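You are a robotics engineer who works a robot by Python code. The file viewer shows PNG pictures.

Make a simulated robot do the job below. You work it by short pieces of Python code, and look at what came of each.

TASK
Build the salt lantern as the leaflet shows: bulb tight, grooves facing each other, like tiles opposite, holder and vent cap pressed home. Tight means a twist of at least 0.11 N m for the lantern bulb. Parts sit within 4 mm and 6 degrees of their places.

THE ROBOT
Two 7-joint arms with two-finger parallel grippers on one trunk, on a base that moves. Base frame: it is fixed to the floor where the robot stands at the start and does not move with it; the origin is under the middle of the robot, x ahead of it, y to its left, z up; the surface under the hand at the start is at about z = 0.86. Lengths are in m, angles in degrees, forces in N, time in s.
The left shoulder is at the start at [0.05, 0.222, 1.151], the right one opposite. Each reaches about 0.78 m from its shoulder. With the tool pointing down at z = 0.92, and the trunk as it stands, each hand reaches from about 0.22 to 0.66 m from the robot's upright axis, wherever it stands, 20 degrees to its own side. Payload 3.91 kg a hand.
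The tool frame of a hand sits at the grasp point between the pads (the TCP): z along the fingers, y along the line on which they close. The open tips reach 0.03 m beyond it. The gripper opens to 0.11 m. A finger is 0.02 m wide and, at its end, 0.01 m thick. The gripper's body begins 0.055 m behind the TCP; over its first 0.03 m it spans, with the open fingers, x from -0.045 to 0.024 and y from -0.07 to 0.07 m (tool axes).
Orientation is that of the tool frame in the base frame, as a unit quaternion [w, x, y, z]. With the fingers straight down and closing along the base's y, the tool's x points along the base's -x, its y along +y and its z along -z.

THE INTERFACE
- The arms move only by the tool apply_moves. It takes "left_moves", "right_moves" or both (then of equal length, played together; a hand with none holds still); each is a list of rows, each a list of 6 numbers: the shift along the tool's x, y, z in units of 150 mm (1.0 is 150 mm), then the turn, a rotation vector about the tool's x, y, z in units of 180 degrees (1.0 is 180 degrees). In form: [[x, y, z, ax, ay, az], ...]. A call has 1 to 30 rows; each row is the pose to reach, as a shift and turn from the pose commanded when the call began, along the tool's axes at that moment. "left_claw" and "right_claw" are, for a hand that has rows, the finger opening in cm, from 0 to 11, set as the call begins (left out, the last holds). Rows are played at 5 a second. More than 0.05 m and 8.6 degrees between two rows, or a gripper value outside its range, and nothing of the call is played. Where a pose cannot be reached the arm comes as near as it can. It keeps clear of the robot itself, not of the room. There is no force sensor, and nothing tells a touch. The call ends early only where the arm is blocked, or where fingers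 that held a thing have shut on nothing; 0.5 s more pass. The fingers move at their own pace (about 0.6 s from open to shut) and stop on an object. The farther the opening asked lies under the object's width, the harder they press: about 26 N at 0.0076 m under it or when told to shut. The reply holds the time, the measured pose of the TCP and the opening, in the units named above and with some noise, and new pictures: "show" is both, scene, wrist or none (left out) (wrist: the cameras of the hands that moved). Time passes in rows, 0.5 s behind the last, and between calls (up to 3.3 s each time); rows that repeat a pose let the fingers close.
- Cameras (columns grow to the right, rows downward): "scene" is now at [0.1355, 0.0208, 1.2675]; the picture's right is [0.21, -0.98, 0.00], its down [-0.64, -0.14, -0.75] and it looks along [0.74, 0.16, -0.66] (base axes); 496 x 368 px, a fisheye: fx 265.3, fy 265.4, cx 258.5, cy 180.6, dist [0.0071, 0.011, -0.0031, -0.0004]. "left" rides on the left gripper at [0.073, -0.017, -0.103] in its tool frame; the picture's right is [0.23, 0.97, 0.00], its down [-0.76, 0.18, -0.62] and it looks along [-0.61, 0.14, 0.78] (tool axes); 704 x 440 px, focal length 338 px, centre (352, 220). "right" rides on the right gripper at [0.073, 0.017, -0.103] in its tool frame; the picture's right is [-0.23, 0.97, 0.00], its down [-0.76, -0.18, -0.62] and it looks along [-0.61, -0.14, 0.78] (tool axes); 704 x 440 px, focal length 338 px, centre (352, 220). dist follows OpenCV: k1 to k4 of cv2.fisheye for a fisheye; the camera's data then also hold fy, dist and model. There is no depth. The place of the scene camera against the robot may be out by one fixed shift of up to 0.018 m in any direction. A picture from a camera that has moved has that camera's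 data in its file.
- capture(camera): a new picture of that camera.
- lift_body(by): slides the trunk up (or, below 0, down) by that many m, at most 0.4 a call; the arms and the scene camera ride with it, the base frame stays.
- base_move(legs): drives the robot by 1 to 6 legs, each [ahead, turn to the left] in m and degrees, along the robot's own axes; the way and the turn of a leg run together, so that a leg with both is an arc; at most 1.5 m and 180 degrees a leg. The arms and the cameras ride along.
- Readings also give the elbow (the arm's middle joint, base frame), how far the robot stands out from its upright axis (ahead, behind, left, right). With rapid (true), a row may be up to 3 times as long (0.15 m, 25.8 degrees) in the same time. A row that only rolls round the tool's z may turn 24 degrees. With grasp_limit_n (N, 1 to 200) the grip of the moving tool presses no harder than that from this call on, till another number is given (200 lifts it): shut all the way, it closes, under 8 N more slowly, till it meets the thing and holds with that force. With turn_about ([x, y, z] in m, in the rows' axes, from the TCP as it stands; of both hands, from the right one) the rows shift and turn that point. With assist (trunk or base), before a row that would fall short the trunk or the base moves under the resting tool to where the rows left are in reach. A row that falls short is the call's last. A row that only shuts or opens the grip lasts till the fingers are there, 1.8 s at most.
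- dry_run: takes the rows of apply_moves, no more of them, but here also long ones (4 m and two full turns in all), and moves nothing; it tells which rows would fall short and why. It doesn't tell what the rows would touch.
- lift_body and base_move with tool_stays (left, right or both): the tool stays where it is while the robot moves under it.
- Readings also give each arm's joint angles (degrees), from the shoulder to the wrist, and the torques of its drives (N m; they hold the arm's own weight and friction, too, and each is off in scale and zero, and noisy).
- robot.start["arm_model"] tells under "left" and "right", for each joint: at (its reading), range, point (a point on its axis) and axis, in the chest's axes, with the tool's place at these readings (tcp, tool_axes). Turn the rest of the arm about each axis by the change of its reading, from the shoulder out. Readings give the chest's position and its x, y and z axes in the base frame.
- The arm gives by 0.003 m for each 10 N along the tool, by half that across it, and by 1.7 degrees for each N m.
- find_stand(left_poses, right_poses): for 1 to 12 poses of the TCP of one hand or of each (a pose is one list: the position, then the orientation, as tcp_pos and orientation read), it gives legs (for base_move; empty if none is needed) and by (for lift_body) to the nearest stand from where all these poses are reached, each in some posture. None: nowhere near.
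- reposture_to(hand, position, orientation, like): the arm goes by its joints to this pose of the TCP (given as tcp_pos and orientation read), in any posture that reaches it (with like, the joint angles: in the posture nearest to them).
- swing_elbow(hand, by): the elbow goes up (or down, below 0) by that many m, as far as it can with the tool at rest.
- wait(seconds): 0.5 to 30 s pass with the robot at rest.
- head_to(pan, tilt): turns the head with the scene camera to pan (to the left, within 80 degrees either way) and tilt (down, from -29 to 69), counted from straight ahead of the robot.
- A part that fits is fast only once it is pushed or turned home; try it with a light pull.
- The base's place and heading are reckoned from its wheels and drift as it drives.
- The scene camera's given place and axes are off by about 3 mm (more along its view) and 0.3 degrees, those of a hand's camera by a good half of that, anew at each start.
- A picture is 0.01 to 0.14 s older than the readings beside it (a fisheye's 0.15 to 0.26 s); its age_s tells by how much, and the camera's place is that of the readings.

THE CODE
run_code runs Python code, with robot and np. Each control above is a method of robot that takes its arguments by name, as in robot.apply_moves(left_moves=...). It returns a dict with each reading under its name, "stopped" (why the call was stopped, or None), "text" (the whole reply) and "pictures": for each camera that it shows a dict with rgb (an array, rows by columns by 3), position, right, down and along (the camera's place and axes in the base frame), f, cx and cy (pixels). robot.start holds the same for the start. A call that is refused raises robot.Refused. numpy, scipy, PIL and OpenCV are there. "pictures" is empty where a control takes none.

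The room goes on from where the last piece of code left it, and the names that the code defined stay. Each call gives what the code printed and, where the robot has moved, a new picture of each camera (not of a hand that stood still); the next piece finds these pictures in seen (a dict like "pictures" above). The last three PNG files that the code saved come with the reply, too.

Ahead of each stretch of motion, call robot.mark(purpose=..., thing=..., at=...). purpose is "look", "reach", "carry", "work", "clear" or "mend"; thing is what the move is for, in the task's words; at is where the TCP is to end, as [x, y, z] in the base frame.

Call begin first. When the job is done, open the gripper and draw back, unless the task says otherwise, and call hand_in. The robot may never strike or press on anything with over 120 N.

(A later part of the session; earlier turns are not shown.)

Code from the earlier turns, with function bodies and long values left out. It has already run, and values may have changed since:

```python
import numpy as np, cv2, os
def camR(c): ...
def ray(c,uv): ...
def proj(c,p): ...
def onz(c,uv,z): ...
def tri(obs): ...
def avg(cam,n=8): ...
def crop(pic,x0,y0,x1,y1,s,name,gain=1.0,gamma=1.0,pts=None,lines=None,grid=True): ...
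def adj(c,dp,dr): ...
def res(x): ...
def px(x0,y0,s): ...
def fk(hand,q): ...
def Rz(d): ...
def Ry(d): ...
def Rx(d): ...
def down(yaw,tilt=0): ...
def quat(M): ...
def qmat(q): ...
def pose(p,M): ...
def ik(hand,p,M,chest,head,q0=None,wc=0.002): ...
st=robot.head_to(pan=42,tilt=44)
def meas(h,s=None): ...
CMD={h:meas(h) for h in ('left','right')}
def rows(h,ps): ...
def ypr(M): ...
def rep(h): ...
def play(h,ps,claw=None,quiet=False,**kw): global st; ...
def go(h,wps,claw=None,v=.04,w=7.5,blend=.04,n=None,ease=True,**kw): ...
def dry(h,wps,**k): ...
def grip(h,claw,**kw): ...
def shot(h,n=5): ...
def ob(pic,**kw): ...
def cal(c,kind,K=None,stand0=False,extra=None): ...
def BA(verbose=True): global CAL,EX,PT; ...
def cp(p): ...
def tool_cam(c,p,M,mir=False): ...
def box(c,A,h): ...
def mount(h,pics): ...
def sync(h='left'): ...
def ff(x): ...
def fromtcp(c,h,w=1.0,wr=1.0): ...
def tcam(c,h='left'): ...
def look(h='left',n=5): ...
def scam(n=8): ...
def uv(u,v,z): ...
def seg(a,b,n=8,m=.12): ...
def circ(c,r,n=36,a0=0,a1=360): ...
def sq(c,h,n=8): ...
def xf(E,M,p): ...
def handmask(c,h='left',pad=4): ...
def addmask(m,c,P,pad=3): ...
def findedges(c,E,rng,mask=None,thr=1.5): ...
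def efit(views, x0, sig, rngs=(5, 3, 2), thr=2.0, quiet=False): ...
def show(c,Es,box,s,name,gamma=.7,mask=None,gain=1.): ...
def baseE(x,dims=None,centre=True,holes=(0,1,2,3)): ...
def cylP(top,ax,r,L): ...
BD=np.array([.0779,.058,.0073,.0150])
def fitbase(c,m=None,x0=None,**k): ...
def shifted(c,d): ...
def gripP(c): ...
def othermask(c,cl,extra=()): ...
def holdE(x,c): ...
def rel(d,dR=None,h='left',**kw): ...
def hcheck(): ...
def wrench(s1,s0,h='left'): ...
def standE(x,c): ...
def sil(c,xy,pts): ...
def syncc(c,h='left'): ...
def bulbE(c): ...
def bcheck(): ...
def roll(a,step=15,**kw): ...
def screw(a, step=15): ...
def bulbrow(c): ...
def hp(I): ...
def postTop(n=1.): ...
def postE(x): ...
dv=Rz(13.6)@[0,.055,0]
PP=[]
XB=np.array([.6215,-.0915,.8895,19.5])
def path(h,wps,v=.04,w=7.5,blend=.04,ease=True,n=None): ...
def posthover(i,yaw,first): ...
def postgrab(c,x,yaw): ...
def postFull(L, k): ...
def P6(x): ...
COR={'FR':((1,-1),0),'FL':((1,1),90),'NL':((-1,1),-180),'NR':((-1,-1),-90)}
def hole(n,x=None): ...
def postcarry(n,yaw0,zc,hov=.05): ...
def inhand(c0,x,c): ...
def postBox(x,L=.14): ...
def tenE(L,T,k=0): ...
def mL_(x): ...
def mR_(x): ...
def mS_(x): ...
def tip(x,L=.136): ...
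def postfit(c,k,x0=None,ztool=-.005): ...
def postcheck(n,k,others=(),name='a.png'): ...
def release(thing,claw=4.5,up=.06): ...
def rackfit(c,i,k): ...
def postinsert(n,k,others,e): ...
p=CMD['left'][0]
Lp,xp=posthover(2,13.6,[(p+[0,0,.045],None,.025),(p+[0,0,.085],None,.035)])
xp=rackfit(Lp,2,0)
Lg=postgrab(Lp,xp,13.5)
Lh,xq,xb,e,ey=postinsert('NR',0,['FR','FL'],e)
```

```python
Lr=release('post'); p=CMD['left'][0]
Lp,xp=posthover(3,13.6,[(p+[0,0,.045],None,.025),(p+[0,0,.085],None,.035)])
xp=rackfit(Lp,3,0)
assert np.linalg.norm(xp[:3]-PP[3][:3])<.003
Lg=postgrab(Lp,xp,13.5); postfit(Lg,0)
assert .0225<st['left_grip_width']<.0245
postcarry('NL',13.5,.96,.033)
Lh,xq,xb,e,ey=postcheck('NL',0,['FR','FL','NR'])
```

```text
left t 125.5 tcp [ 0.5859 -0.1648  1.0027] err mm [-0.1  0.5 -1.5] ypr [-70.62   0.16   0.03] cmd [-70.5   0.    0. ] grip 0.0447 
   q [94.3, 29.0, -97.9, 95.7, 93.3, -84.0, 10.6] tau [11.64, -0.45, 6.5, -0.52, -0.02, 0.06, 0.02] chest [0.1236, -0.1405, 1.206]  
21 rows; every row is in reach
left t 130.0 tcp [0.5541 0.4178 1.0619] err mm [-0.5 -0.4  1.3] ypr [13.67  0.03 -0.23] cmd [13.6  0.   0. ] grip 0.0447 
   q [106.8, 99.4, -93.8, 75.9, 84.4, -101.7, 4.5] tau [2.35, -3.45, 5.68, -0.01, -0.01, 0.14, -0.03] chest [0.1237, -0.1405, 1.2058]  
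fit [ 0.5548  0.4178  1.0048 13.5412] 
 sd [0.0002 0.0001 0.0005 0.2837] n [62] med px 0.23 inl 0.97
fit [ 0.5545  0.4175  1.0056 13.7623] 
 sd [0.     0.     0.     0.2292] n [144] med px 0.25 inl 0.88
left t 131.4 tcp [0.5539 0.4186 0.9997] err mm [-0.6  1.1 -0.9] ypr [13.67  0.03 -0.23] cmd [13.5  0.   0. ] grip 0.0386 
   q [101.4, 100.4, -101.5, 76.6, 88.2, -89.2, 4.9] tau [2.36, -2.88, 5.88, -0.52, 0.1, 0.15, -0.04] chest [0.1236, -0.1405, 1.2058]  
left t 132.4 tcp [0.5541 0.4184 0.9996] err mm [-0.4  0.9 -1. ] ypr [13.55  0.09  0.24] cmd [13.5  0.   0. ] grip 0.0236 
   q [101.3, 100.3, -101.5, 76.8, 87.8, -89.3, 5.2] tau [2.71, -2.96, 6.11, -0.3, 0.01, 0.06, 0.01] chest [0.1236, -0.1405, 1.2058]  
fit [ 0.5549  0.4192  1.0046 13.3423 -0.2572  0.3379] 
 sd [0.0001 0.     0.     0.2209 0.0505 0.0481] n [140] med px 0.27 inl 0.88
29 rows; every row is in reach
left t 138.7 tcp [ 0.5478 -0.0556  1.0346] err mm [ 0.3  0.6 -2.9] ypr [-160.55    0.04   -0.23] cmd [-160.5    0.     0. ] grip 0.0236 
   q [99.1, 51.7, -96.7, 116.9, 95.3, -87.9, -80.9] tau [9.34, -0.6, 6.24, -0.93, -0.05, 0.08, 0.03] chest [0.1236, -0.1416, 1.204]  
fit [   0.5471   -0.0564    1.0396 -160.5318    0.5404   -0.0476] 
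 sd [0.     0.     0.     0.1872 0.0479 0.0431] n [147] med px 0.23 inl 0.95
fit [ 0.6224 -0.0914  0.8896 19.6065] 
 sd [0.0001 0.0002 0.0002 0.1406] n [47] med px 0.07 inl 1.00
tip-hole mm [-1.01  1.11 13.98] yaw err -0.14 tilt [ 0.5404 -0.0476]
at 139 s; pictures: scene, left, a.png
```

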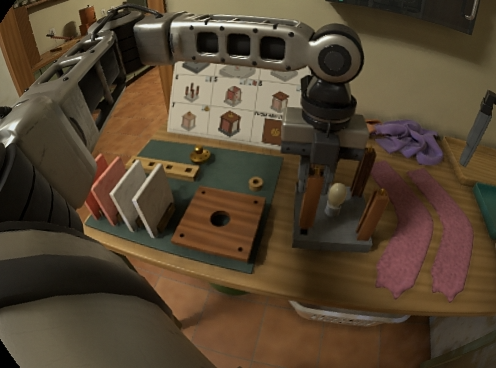

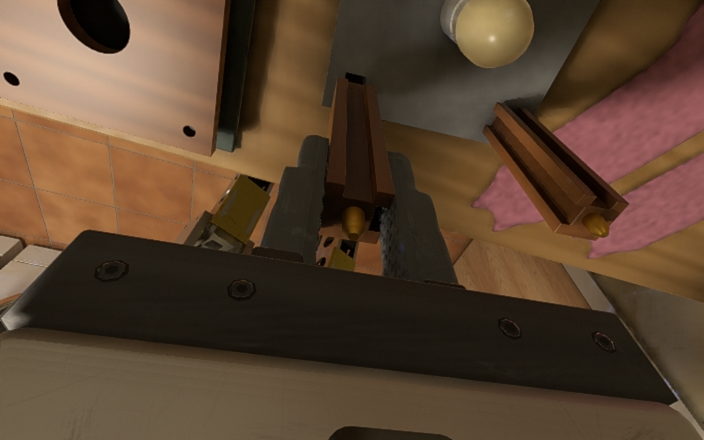

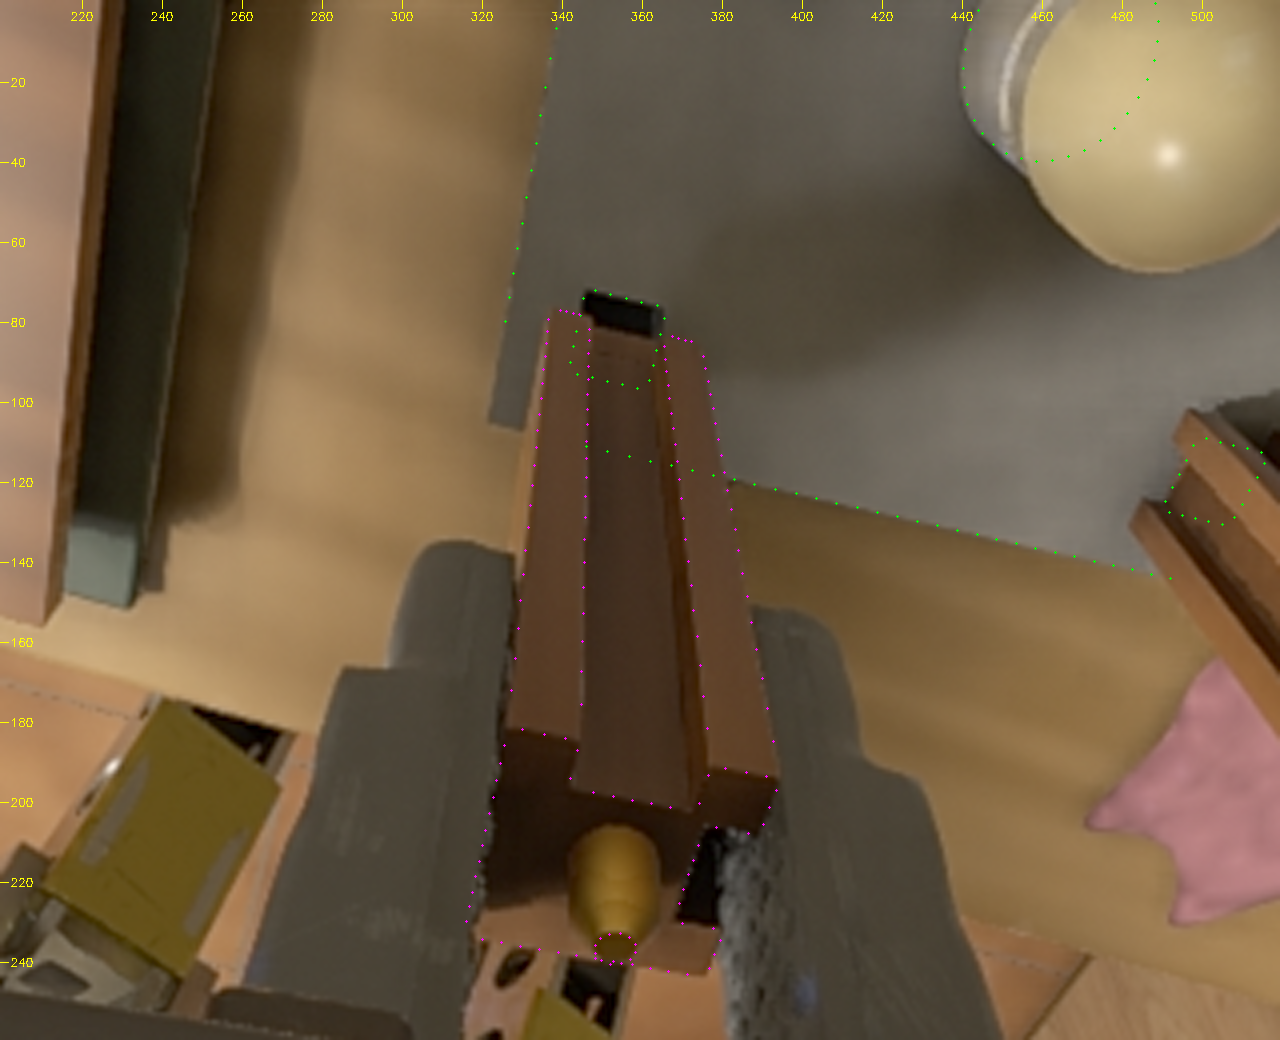

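```python
Lh,xq,xb,e,ey=postinsert('NL',0,['FR','FL','NR'],e)
```

```text
left t 140.1 tcp [ 0.5483 -0.057   1.0144] err mm [-0.2  0.3 -4.1] ypr [-160.55   -0.07   -0.25] cmd [-160.5    0.     0. ] grip 0.0236 
   q [96.7, 51.4, -97.7, 116.8, 92.7, -86.0, -80.6] tau [9.25, -0.63, 6.1, -0.58, -0.06, 0.11, 0.04] chest [0.1236, -0.1416, 1.204]  
force by hand N [-0.  -0.2 -0.5]
fit [   0.5476   -0.0578    1.0194 -160.5567    0.587    -0.0365] 
 sd [0.     0.     0.     0.1885 0.0492 0.043 ] n [148] med px 0.23 inl 0.92
fit [ 0.6223 -0.0912  0.8882 19.4972] 
 sd [0.0001 0.0001 0.0002 0.1299] n [48] med px 0.06 inl 0.98
tip-hole mm [-0.56 -0.51 -4.81] yaw err -0.05 tilt [ 0.587  -0.0365]
left t 141.2 tcp [ 0.5495 -0.0563  1.003 ] err mm [ 1.  1. -3.] ypr [-160.55   -0.07   -0.25] cmd [-160.5    0.     0. ] grip 0.0236 
   q [95.3, 51.4, -98.4, 116.7, 91.1, -84.8, -80.5] tau [9.4, -0.4, 6.16, -0.34, -0.09, 0.16, 0.04] chest [0.1236, -0.1416, 1.204]  
force by hand N [ 0.1 -0.4 -0.3]
fit [   0.5488   -0.0571    1.008  -160.4756    0.6038   -0.0902] 
 sd [0.     0.     0.     0.1948 0.0573 0.0604] n [146] med px 0.29 inl 0.94
fit [ 0.6234 -0.0908  0.8882 19.4114] 
 sd [0.0001 0.0001 0.0002 0.1216] n [49] med px 0.08 inl 1.00
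tip-hole mm [ -0.33  -0.27 -16.22] yaw err 0.11 tilt [ 0.6038 -0.0902]
at 141 s; pictures: scene, left, a.png
```

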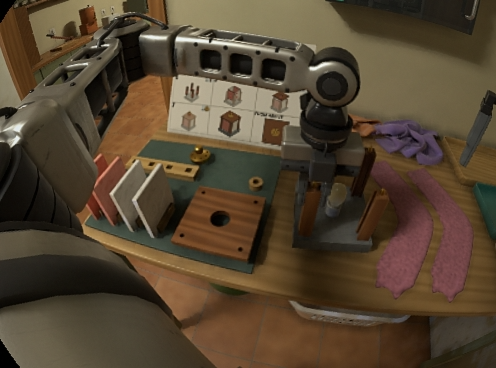

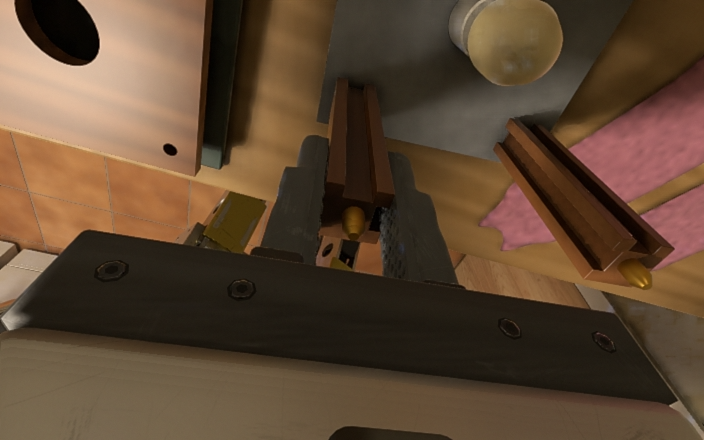

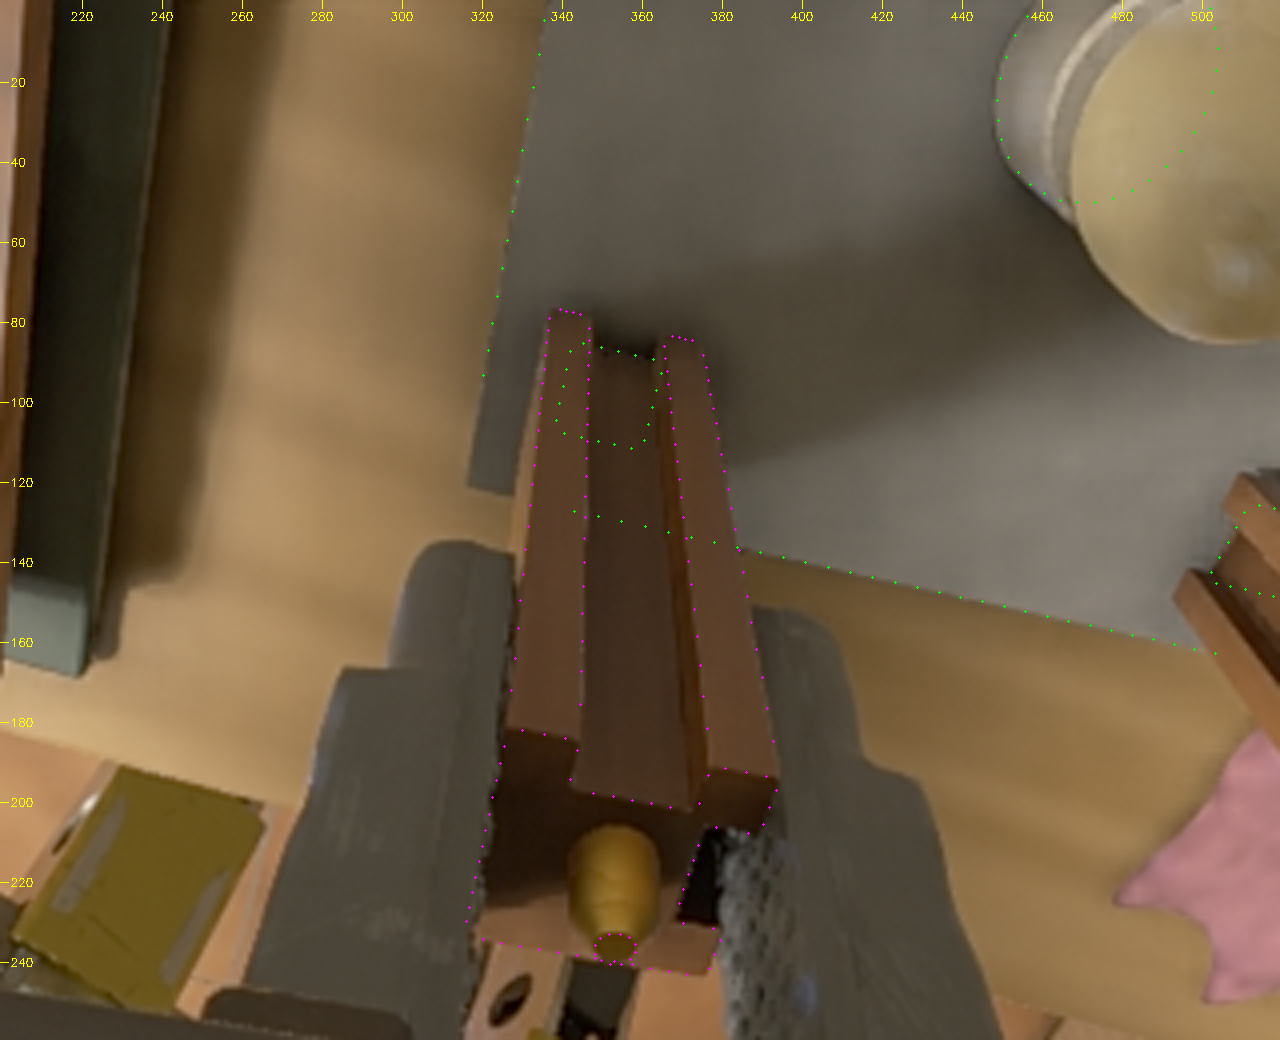

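```python
TP=[(PT['t1n']+PT['t1f'])/2+i*dv for i in range(4)]
for t in TP: t[2]=.986
print(TP,(PT['t3n']+PT['t3f'])/2)
Lr=release('post'); p=CMD['left'][0]
def tilehover(i,first):
    P=TP[i]; M=down(13.6)
    W=first+[(P+[.02,-.04,.09],M),(P+[0,0,.08],M),(P+[0,0,.05],M,.02)]
    dry('left',W,w=8.2)
    robot.mark(purpose='reach',thing='tile',at=(P+[0,0,-.005]).tolist())
    go('left',W,w=8.2,blend=.03); return look()
Lt=tilehover(0,[(p+[0,0,.045],None,.025),(p+[0,0,.085],down(-152),.035)])
def tileE(x,dims):
    a,b,H=dims
    E=[seg([-a,s_*b,0],[a,s_*b,0],30,.04) for s_ in(-1,1)]+[seg([-a,s_*b,0],[-a,s_*b,-H],24,.05) for s_ in(-1,1)]+[seg([xx,-b,z],[xx,b,z],6,.25) for xx,z in((-a,0),(a,0),(-a,-H))]
    return xf(np.vstack(E),P6(x),x[:3])
TD=[.05,.005,.119]
show(Lt,[tileE([*TP[i],13.6,0,0],TD) for i in range(4)],(250,0,704,300),2.8,'a.png')
```

```text
[array([0.4512, 0.2237, 0.986 ]), array([0.4383, 0.2772, 0.986 ]), array([0.4253, 0.3306, 0.986 ]), array([0.4124, 0.3841, 0.986 ])] [0.4262 0.3305 0.9868]
left t 141.8 tcp [ 0.5495 -0.0563  1.0029] err mm [ 1.   1.  -3.1] ypr [-160.55   -0.07   -0.25] cmd [-160.5    0.     0. ] grip 0.0444 
   q [95.3, 51.4, -98.4, 116.7, 91.1, -84.8, -80.5] tau [9.41, -0.59, 6.15, -0.49, -0.01, 0.06, 0.01] chest [0.1235, -0.1416, 1.204]  
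28 rows; every row is in reach
left t 147.6 tcp [0.4509 0.2246 1.0359] err mm [-0.3  0.9 -0.1] ypr [13.55  0.1   0.13] cmd [13.6  0.   0. ] grip 0.0444 
   q [100.9, 114.9, -92.5, 131.7, 91.5, -98.7, 45.5] tau [0.41, -1.56, 5.4, -0.18, -0.01, 0.08, 0.0] chest [0.1235, -0.1416, 1.2037]
at 148 s; pictures: scene, left, a.png
```

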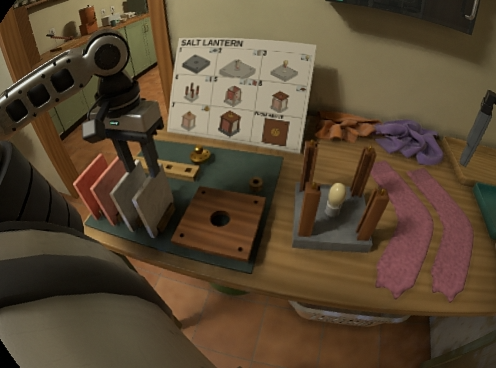

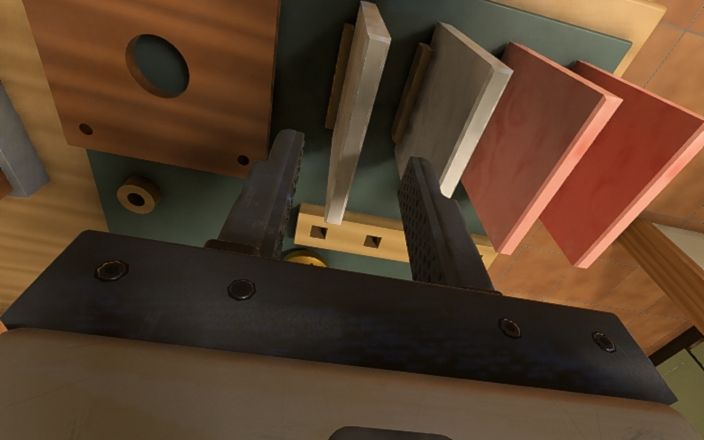

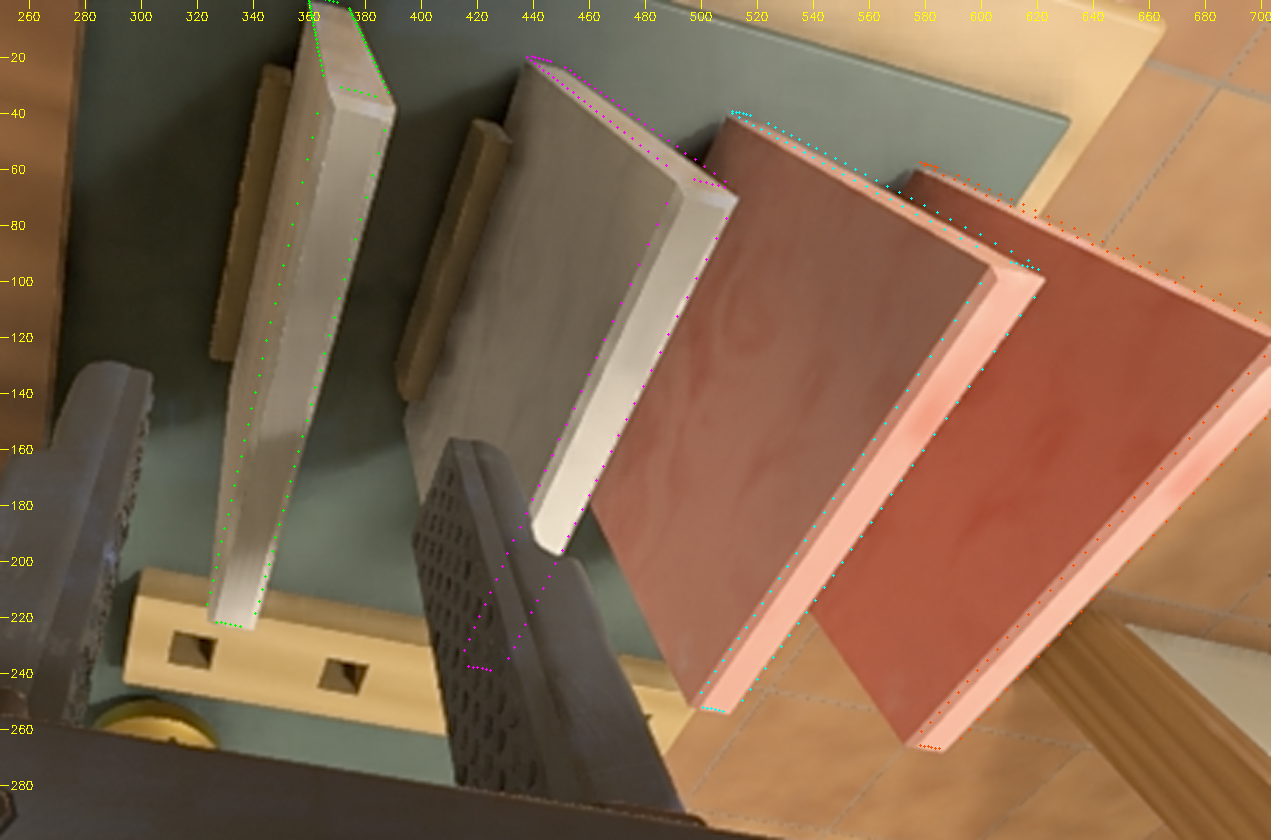

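```python
crop(Lt,345,0,425,60,14,'a.png',gamma=.7)
crop(Lt,425,10,535,100,11,'b.png',gamma=.7)
crop(Lt,470,200,610,280,9,'c.png',gamma=.7)
```

```text
at 148 s; pictures: a.png, b.png, c.png
```

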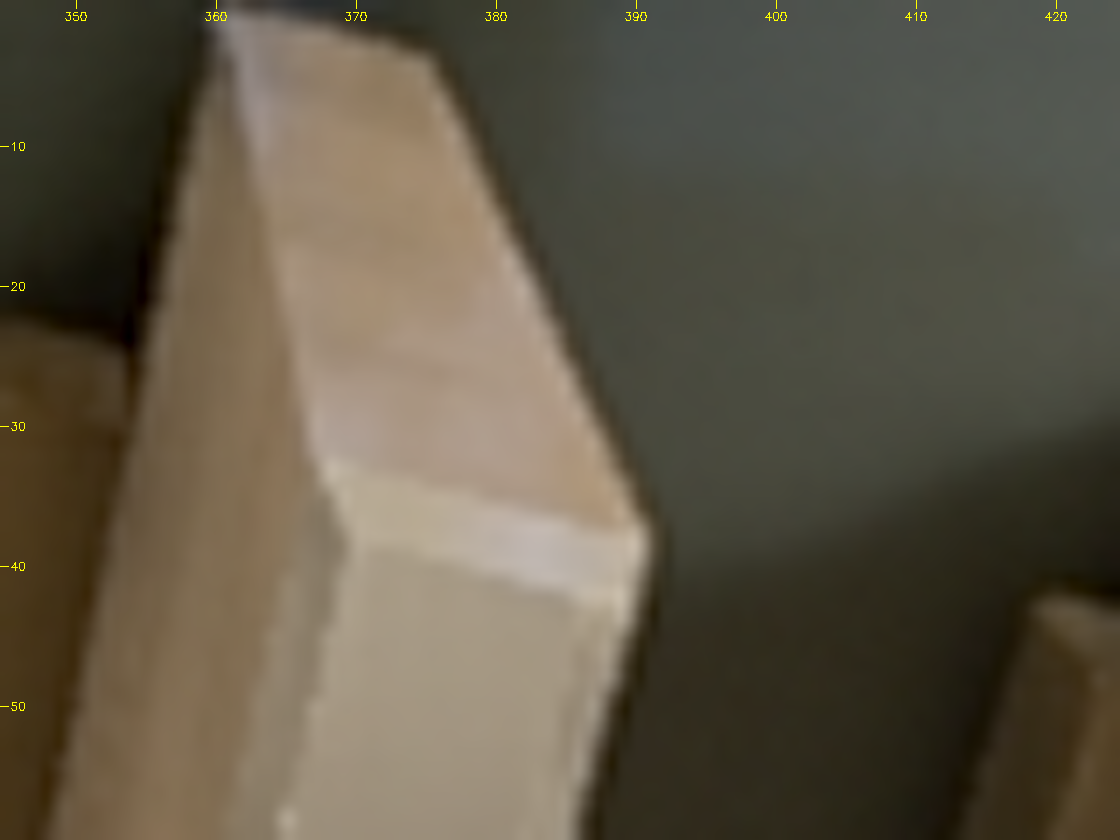

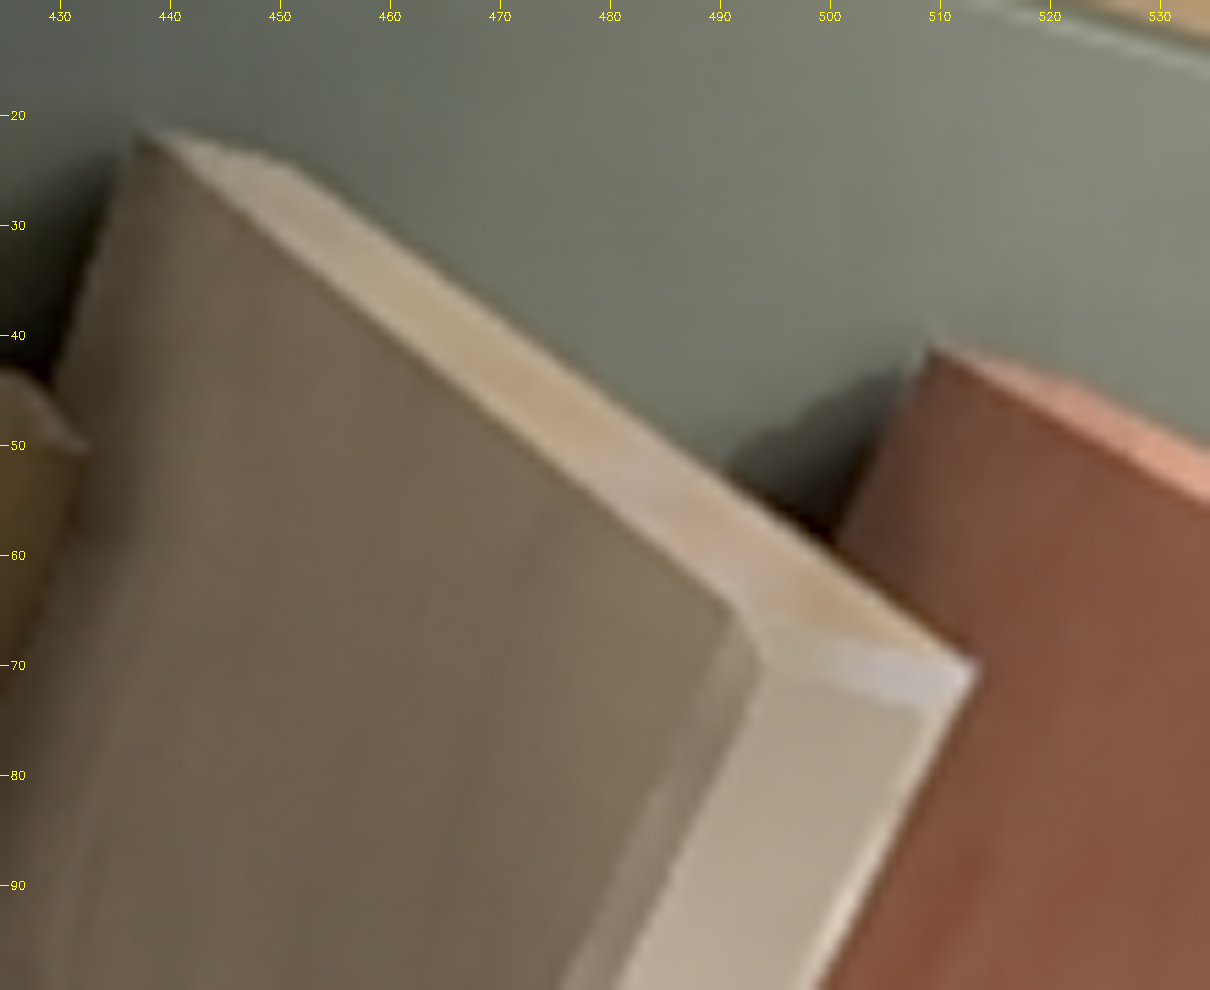

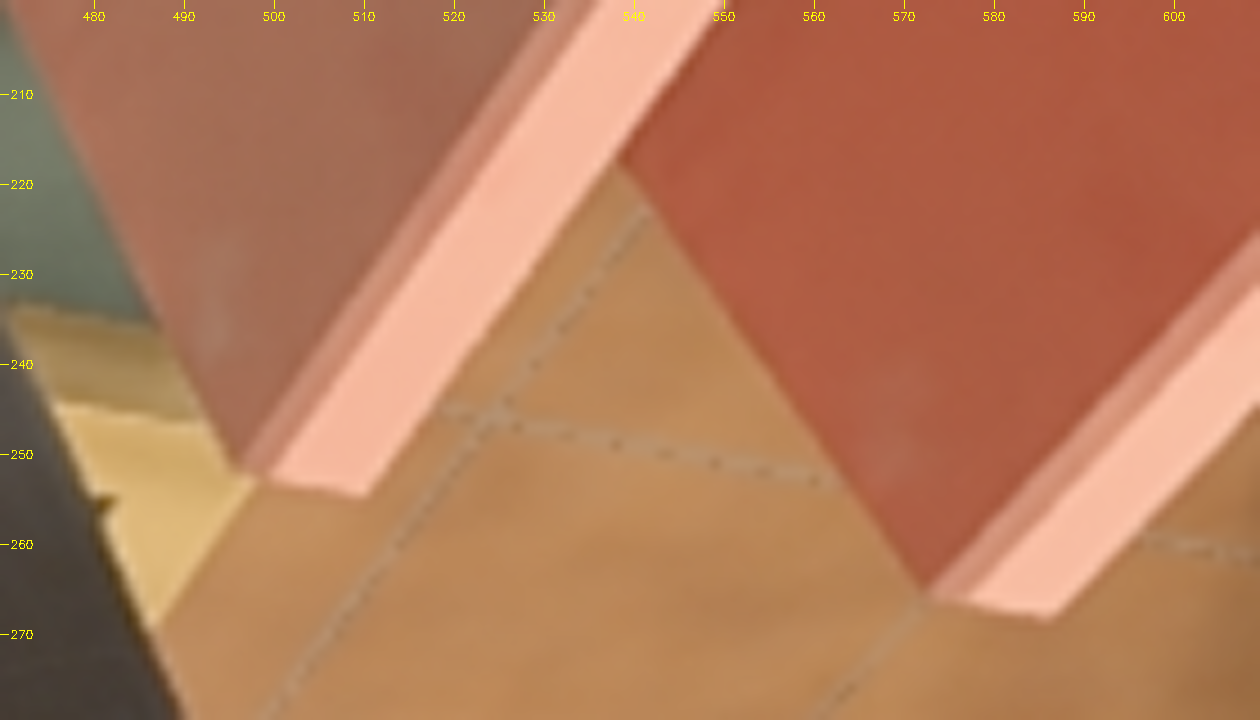

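```python
def tileL(dims,side=False):
    a,b,H=dims; cz=.002; ci=.001
    E=[seg([-a,s_*b,-cz],[-a,s_*b,-H+cz],24,.05) for s_ in(-1,1)]+[seg([-a,-b,-H+cz],[-a,b,-H+cz],8,.25),seg([a-ci,-b,0],[a-ci,b,0],8,.3)]
    E+=[seg([-a,-b+ci,0],[a,-b+ci,0],24,.05)]
    E+=[seg([-a,b-ci,0],[a,b-ci,0],24,.05),seg([a,-b,-cz],[a,-b,-.045],12)] if side else [seg([-a,b,-cz],[a,b,-cz],30,.04)]
    return np.vstack(E)
def allT(x): return np.vstack([xf(tileL(x[:3],i>=2),Rz(x[4]),np.r_[x[5+2*i:7+2*i],x[3]]) for i in range(4)])
xa=efit([(Lt,allT,handmask(Lt))],[.05,.005,.118,.985,13.6]+[v for t in TP for v in t[:2]+[.001,.001]],[.001,.0005,.002,.002,1]+[.002]*8,rngs=(4,3,2))
show(Lt,[allT(xa)],(300,0,704,300),3,'a.png')
```

```text
fit [ 0.0495  0.0049  0.1     0.9883 13.459   0.4513  0.2246  0.4387  0.2774  0.4261  0.3297  0.4135  0.3823] 
 sd [0.0006 0.0001 0.0016 0.0017 0.0489 0.0008 0.0004 0.0006 0.001  0.0005 0.0016 0.0003 0.0022] n [407] med px 0.24 inl 0.99
at 148 s; pictures: a.png
```

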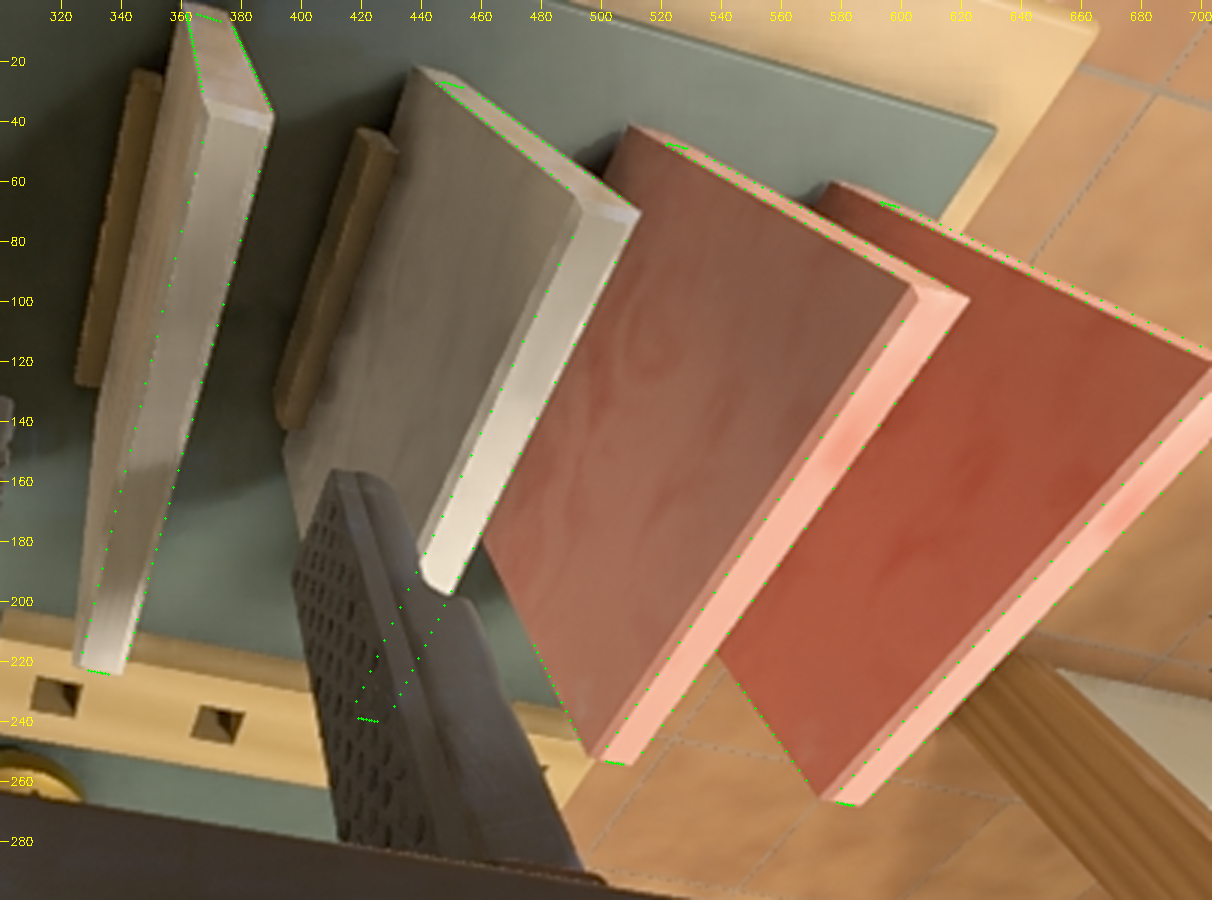

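```python
def allT(x): return np.vstack([xf(tileL(x[:3],i>=2),Rz(x[4]),np.r_[x[5:7],x[3]]+Rz(x[4])@[0,.055*i,0]) for i in range(4)])
xa=efit([(Lt,allT,handmask(Lt))],[.0503,.005,.119,.9858,13.46,.4523,.2252],[.001,.0005,.001,.002,1,.002,.002],rngs=(2,2))
show(Lt,[allT(xa)],(300,0,704,300),3,'b.png')
TD=[xa[0],.005,xa[2]]; TP=[np.r_[xa[5:7],xa[3]]+Rz(xa[4])@[0,.055*i,0] for i in range(4)]
TE=tileL(TD)
def tilerack(c,i): return efit([(c,lambda x:xf(TE,Rz(x[3]),x[:3]),handmask(c))],[*TP[i],13.5],[.002,.002,.00001,.5],rngs=(5,3,2))
xt=tilerack(Lt,0)
def tilegrab(c,x):
    syncc(c); go('left',[(x[:3]+[0,0,.03],down(x[3])),(x[:3]+[0,0,-.005],down(x[3]))],v=.025,claw=2.8,blend=.01)
    grip('left',0,grasp_limit_n=200); return look()
Lg=tilegrab(Lt,xt)
def tilefit(c,x0,mask=None,sig=(.002,.002,.00001,.5,.5,.5)): return efit([(c,lambda x:xf(TE,P6(x),x[:3]),handmask(c,pad=1) if mask is None else mask)],x0,sig,rngs=(5,3,2))
xg=tilefit(Lg,[*xt,0,0])
show(Lg,[xf(TE,P6(xg),xg[:3])],(250,0,520,280),4,'a.png')
```

```text
fit [ 0.0504  0.0049  0.1203  0.9857 13.4458  0.4524  0.2252] 
 sd [0.     0.     0.001  0.0001 0.0184 0.0001 0.    ] n [418] med px 0.25 inl 0.92
fit [ 0.4524  0.2251  0.9857 13.5659] 
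 sd [0.0001 0.     0.     0.069 ] n [104] med px 0.25 inl 0.97
left t 149.0 tcp [0.4522 0.2231 0.9813] err mm [-0.2 -2.   0.6] ypr [13.67 -0.11 -0.01] cmd [13.57  0.    0.  ] grip 0.0276 
   q [98.3, 115.3, -103.6, 131.1, 83.3, -87.7, 44.8] tau [0.84, -1.46, 5.48, 0.34, 0.06, 0.03, 0.01] chest [0.1236, -0.1416, 1.2041]  
left t 149.6 tcp [0.4522 0.2231 0.9815] err mm [-0.2 -2.   0.8] ypr [13.55 -0.11 -0.01] cmd [13.57  0.    0.  ] grip 0.0097 
   q [98.3, 115.3, -103.6, 131.2, 83.3, -87.7, 44.8] tau [0.23, -1.53, 5.38, 0.19, 0.04, 0.07, 0.0] chest [0.1235, -0.1416, 1.2042]  
fit [ 0.4523  0.224   0.9857 13.5523 -0.5361  0.1822] 
 sd [0.0001 0.0001 0.     0.0975 0.0696 0.0596] n [76] med px 0.27 inl 0.91
at 150 s; pictures: scene, left, b.png, a.png
```

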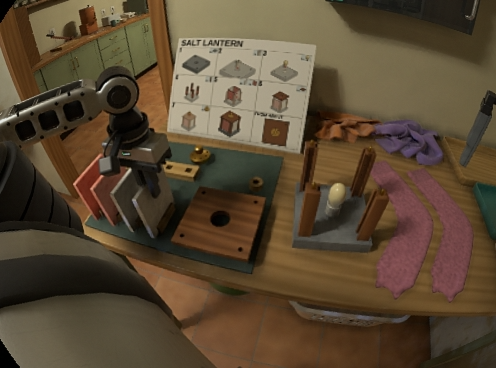

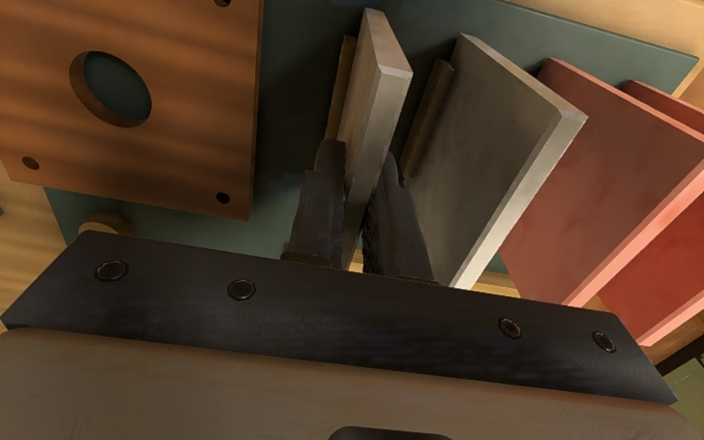

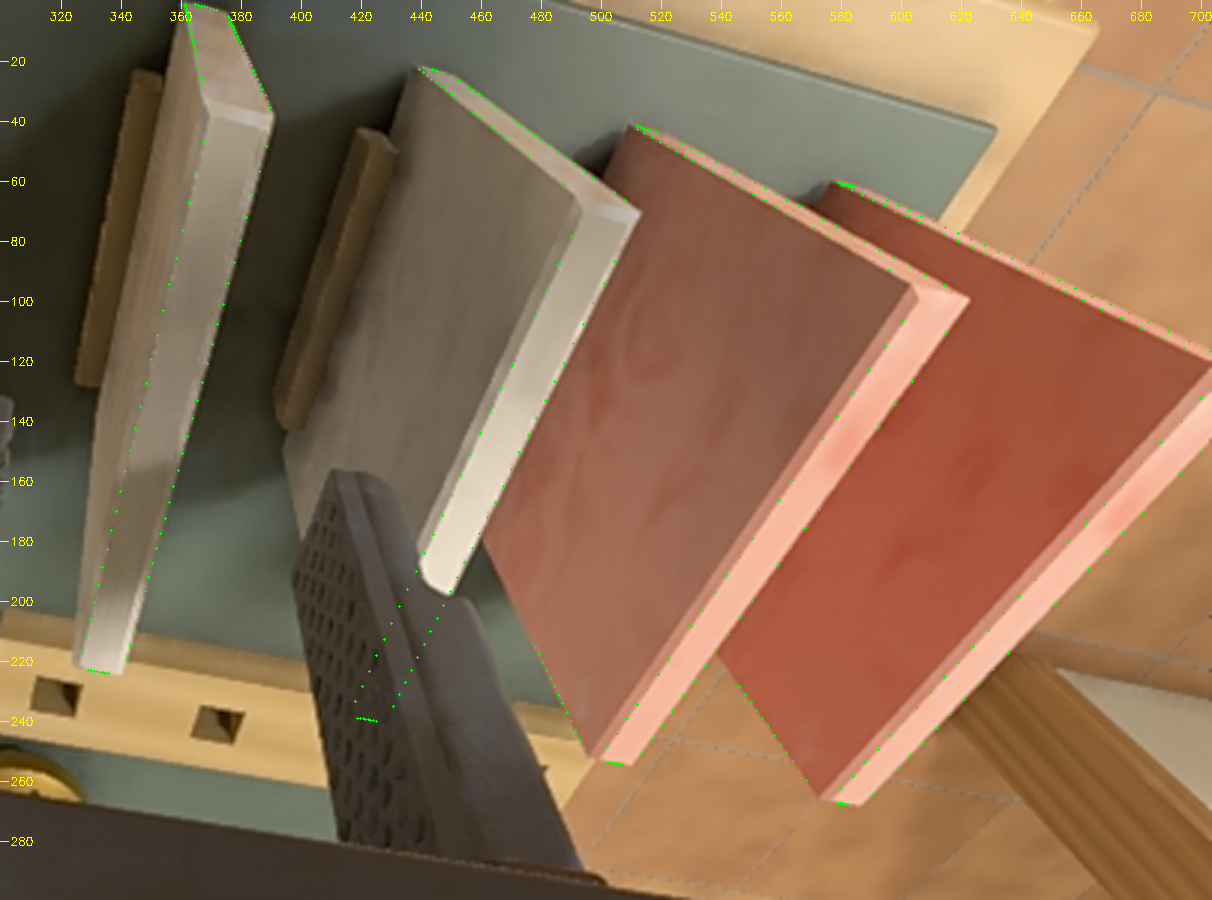

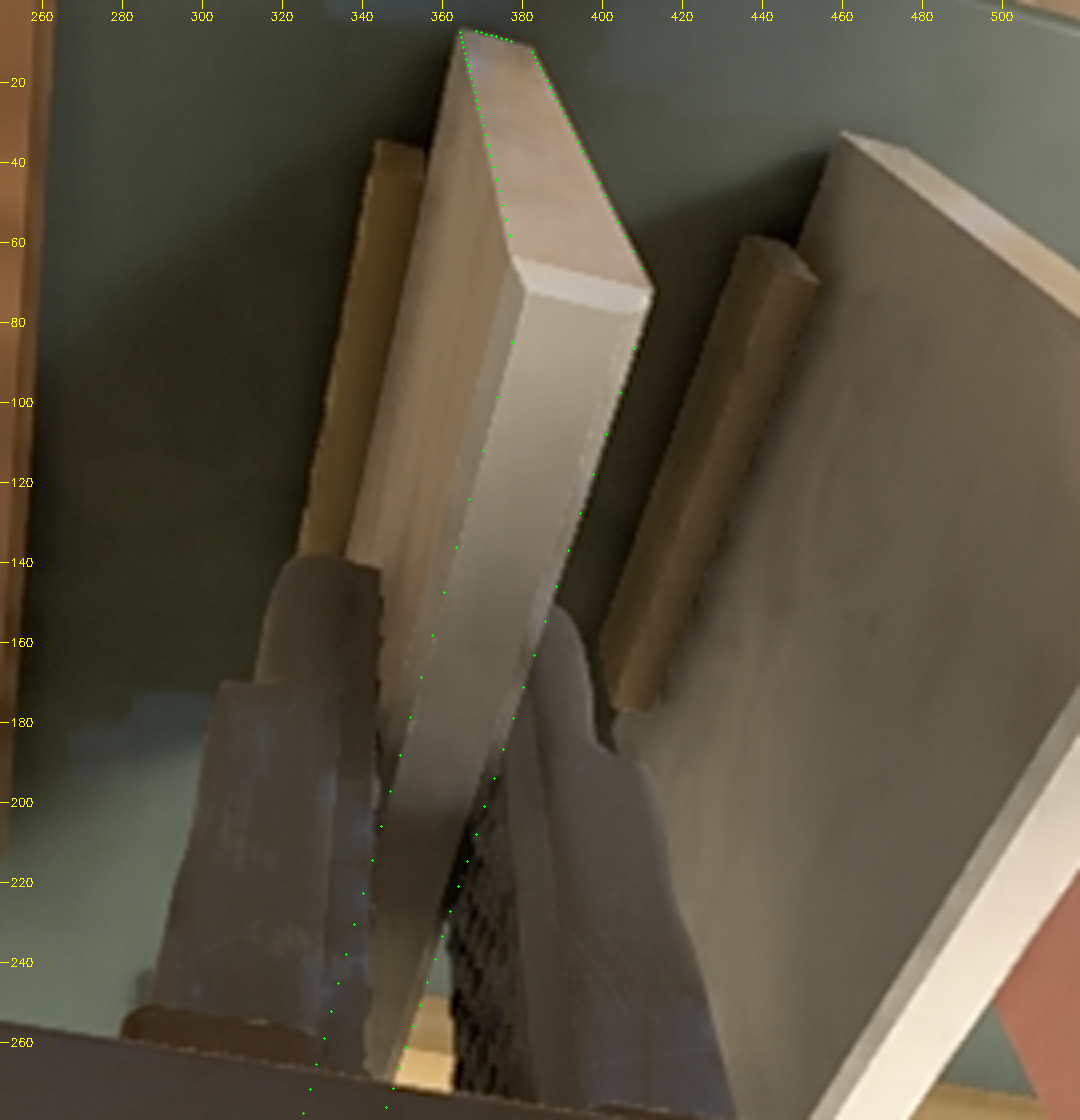

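```python
SL={'right':((0,-1),0,('NR','FR')),'left':((0,1),0,('NL','FL')),'far':((1,0),-90,('FL','FR')),'near':((-1,0),-90,('NL','NR'))}
def slot(n,x=None):
    x=XB if x is None else x; return x[:3]+Rz(x[3])@[SL[n][0][0]*.058,SL[n][0][1]*.058,.12]
def tileW(n):
    p=CMD['left'][0]; H=slot(n); M=down(XB[3]+SL[n][1]); dd=H-p; dd[2]=0; dd/=np.linalg.norm(dd)
    return [(p+[0,0,.04],None,.015),(p+[0,0,.09],None,.03),(H-.17*dd+[0,0,.152],M,.035),(H+[0,0,.152],M,.03),(H+[0,0,.133],M,.012)]
dry('left',tileW('right'),blend=.025)
```

```text
22 rows; every row is in reach
at 150 s; pictures: scene
```

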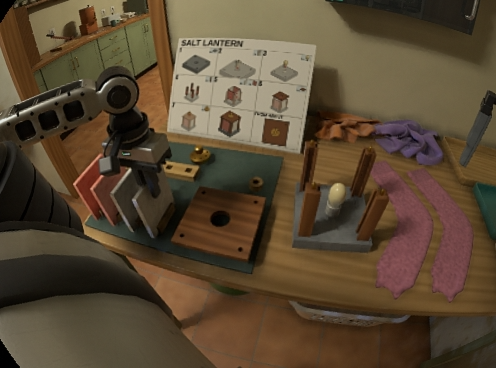

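```python
def tilecarry(n):
    robot.mark(purpose='carry',thing='tile',at=(slot(n)+[0,0,-.005]).tolist())
    return go('left',tileW(n),blend=.025,w=8)
tilecarry('right')
def tileBox(x): return np.array([[i*.0505,j*.005,z] for i in(-1,1) for j in(-1,1) for z in(0,-.12)])@P6(x).T+x[:3]
def pnom(o,xb=None):
    xb=XB if xb is None else xb; return np.r_[hole(o,xb)+[0,0,.12],xb[3]+COR[o][1],0,0]
Lh=look();Rh=look('right');Sh=scam()
xq=tilefit(Lh,inhand(Lg,xg,Lh))
m=addmask(handmask(Lh),Lh,tileBox(xq),1); m2=m.copy()
for o in COR: m2=addmask(m2,Lh,postBox(pnom(o),.12))
xb=fitbase(Lh,m2,centre=False,holes=())
PS={o:efit([(Lh,postE,m)],pnom(o,xb)[:4],[.002,.002,.00001,1],rngs=(4,3,2)) for o in COR}
Es=[xf(TE,P6(xq),xq[:3]),baseE(xb,BD,False,())]+[postE(PS[o]) for o in COR]
show(Lh,Es,(280,0,600,260),4,'a.png')
crop(Lh,330,0,430,70,12,'b.png',gamma=.6)
```

```text
left t 154.3 tcp [ 0.6398 -0.1477  1.1431] err mm [-1.1 -1.5  0.6] ypr [19.58 -0.07 -0.25] cmd [19.5  0.   0. ] grip 0.0099 
   q [103.7, 27.2, -86.5, 78.9, 100.3, -101.5, 87.5] tau [13.45, -0.02, 6.74, -1.15, -0.01, 0.15, 0.01] chest [0.1248, -0.1411, 1.205]  
fit [ 0.6398 -0.1468  1.1473 19.6373 -0.793   0.1659] 
 sd [0.0001 0.0001 0.     0.0892 0.0618 0.0567] n [78] med px 0.26 inl 0.94
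fit [ 0.6201 -0.0923  0.8888 19.5105] 
 sd [0.0002 0.0001 0.0003 0.1538] n [52] med px 0.10 inl 0.98
numpy/_core/fromnumeric.py:3860: RuntimeWarning: Mean of empty slice.
  return _methods._mean(a, axis=axis, dtype=dtype,
numpy/_core/_methods.py:144: RuntimeWarning: invalid value encountered in scalar divide
  ret = ret.dtype.type(ret / rcount)
fit [ 0.6942 -0.1276  1.0088 19.5105] 
 sd [0.002 0.002 0.    1.   ] n [0] med px nan inl nan
fit [  0.6556  -0.018    1.0088 109.7059] 
 sd [0.0001 0.0001 0.     0.5445] n [60] med px 0.27 inl 0.90
fit [   0.5465   -0.0567    1.0088 -160.1644] 
 sd [0.0001 0.0001 0.     0.3997] n [64] med px 0.42 inl 0.66
fit [  0.5853  -0.166    1.0088 -69.456 ] 
 sd [0.0001 0.0002 0.     0.6497] n [9] med px 0.12 inl 0.89
at 154 s; pictures: scene, left, a.png, b.png
```

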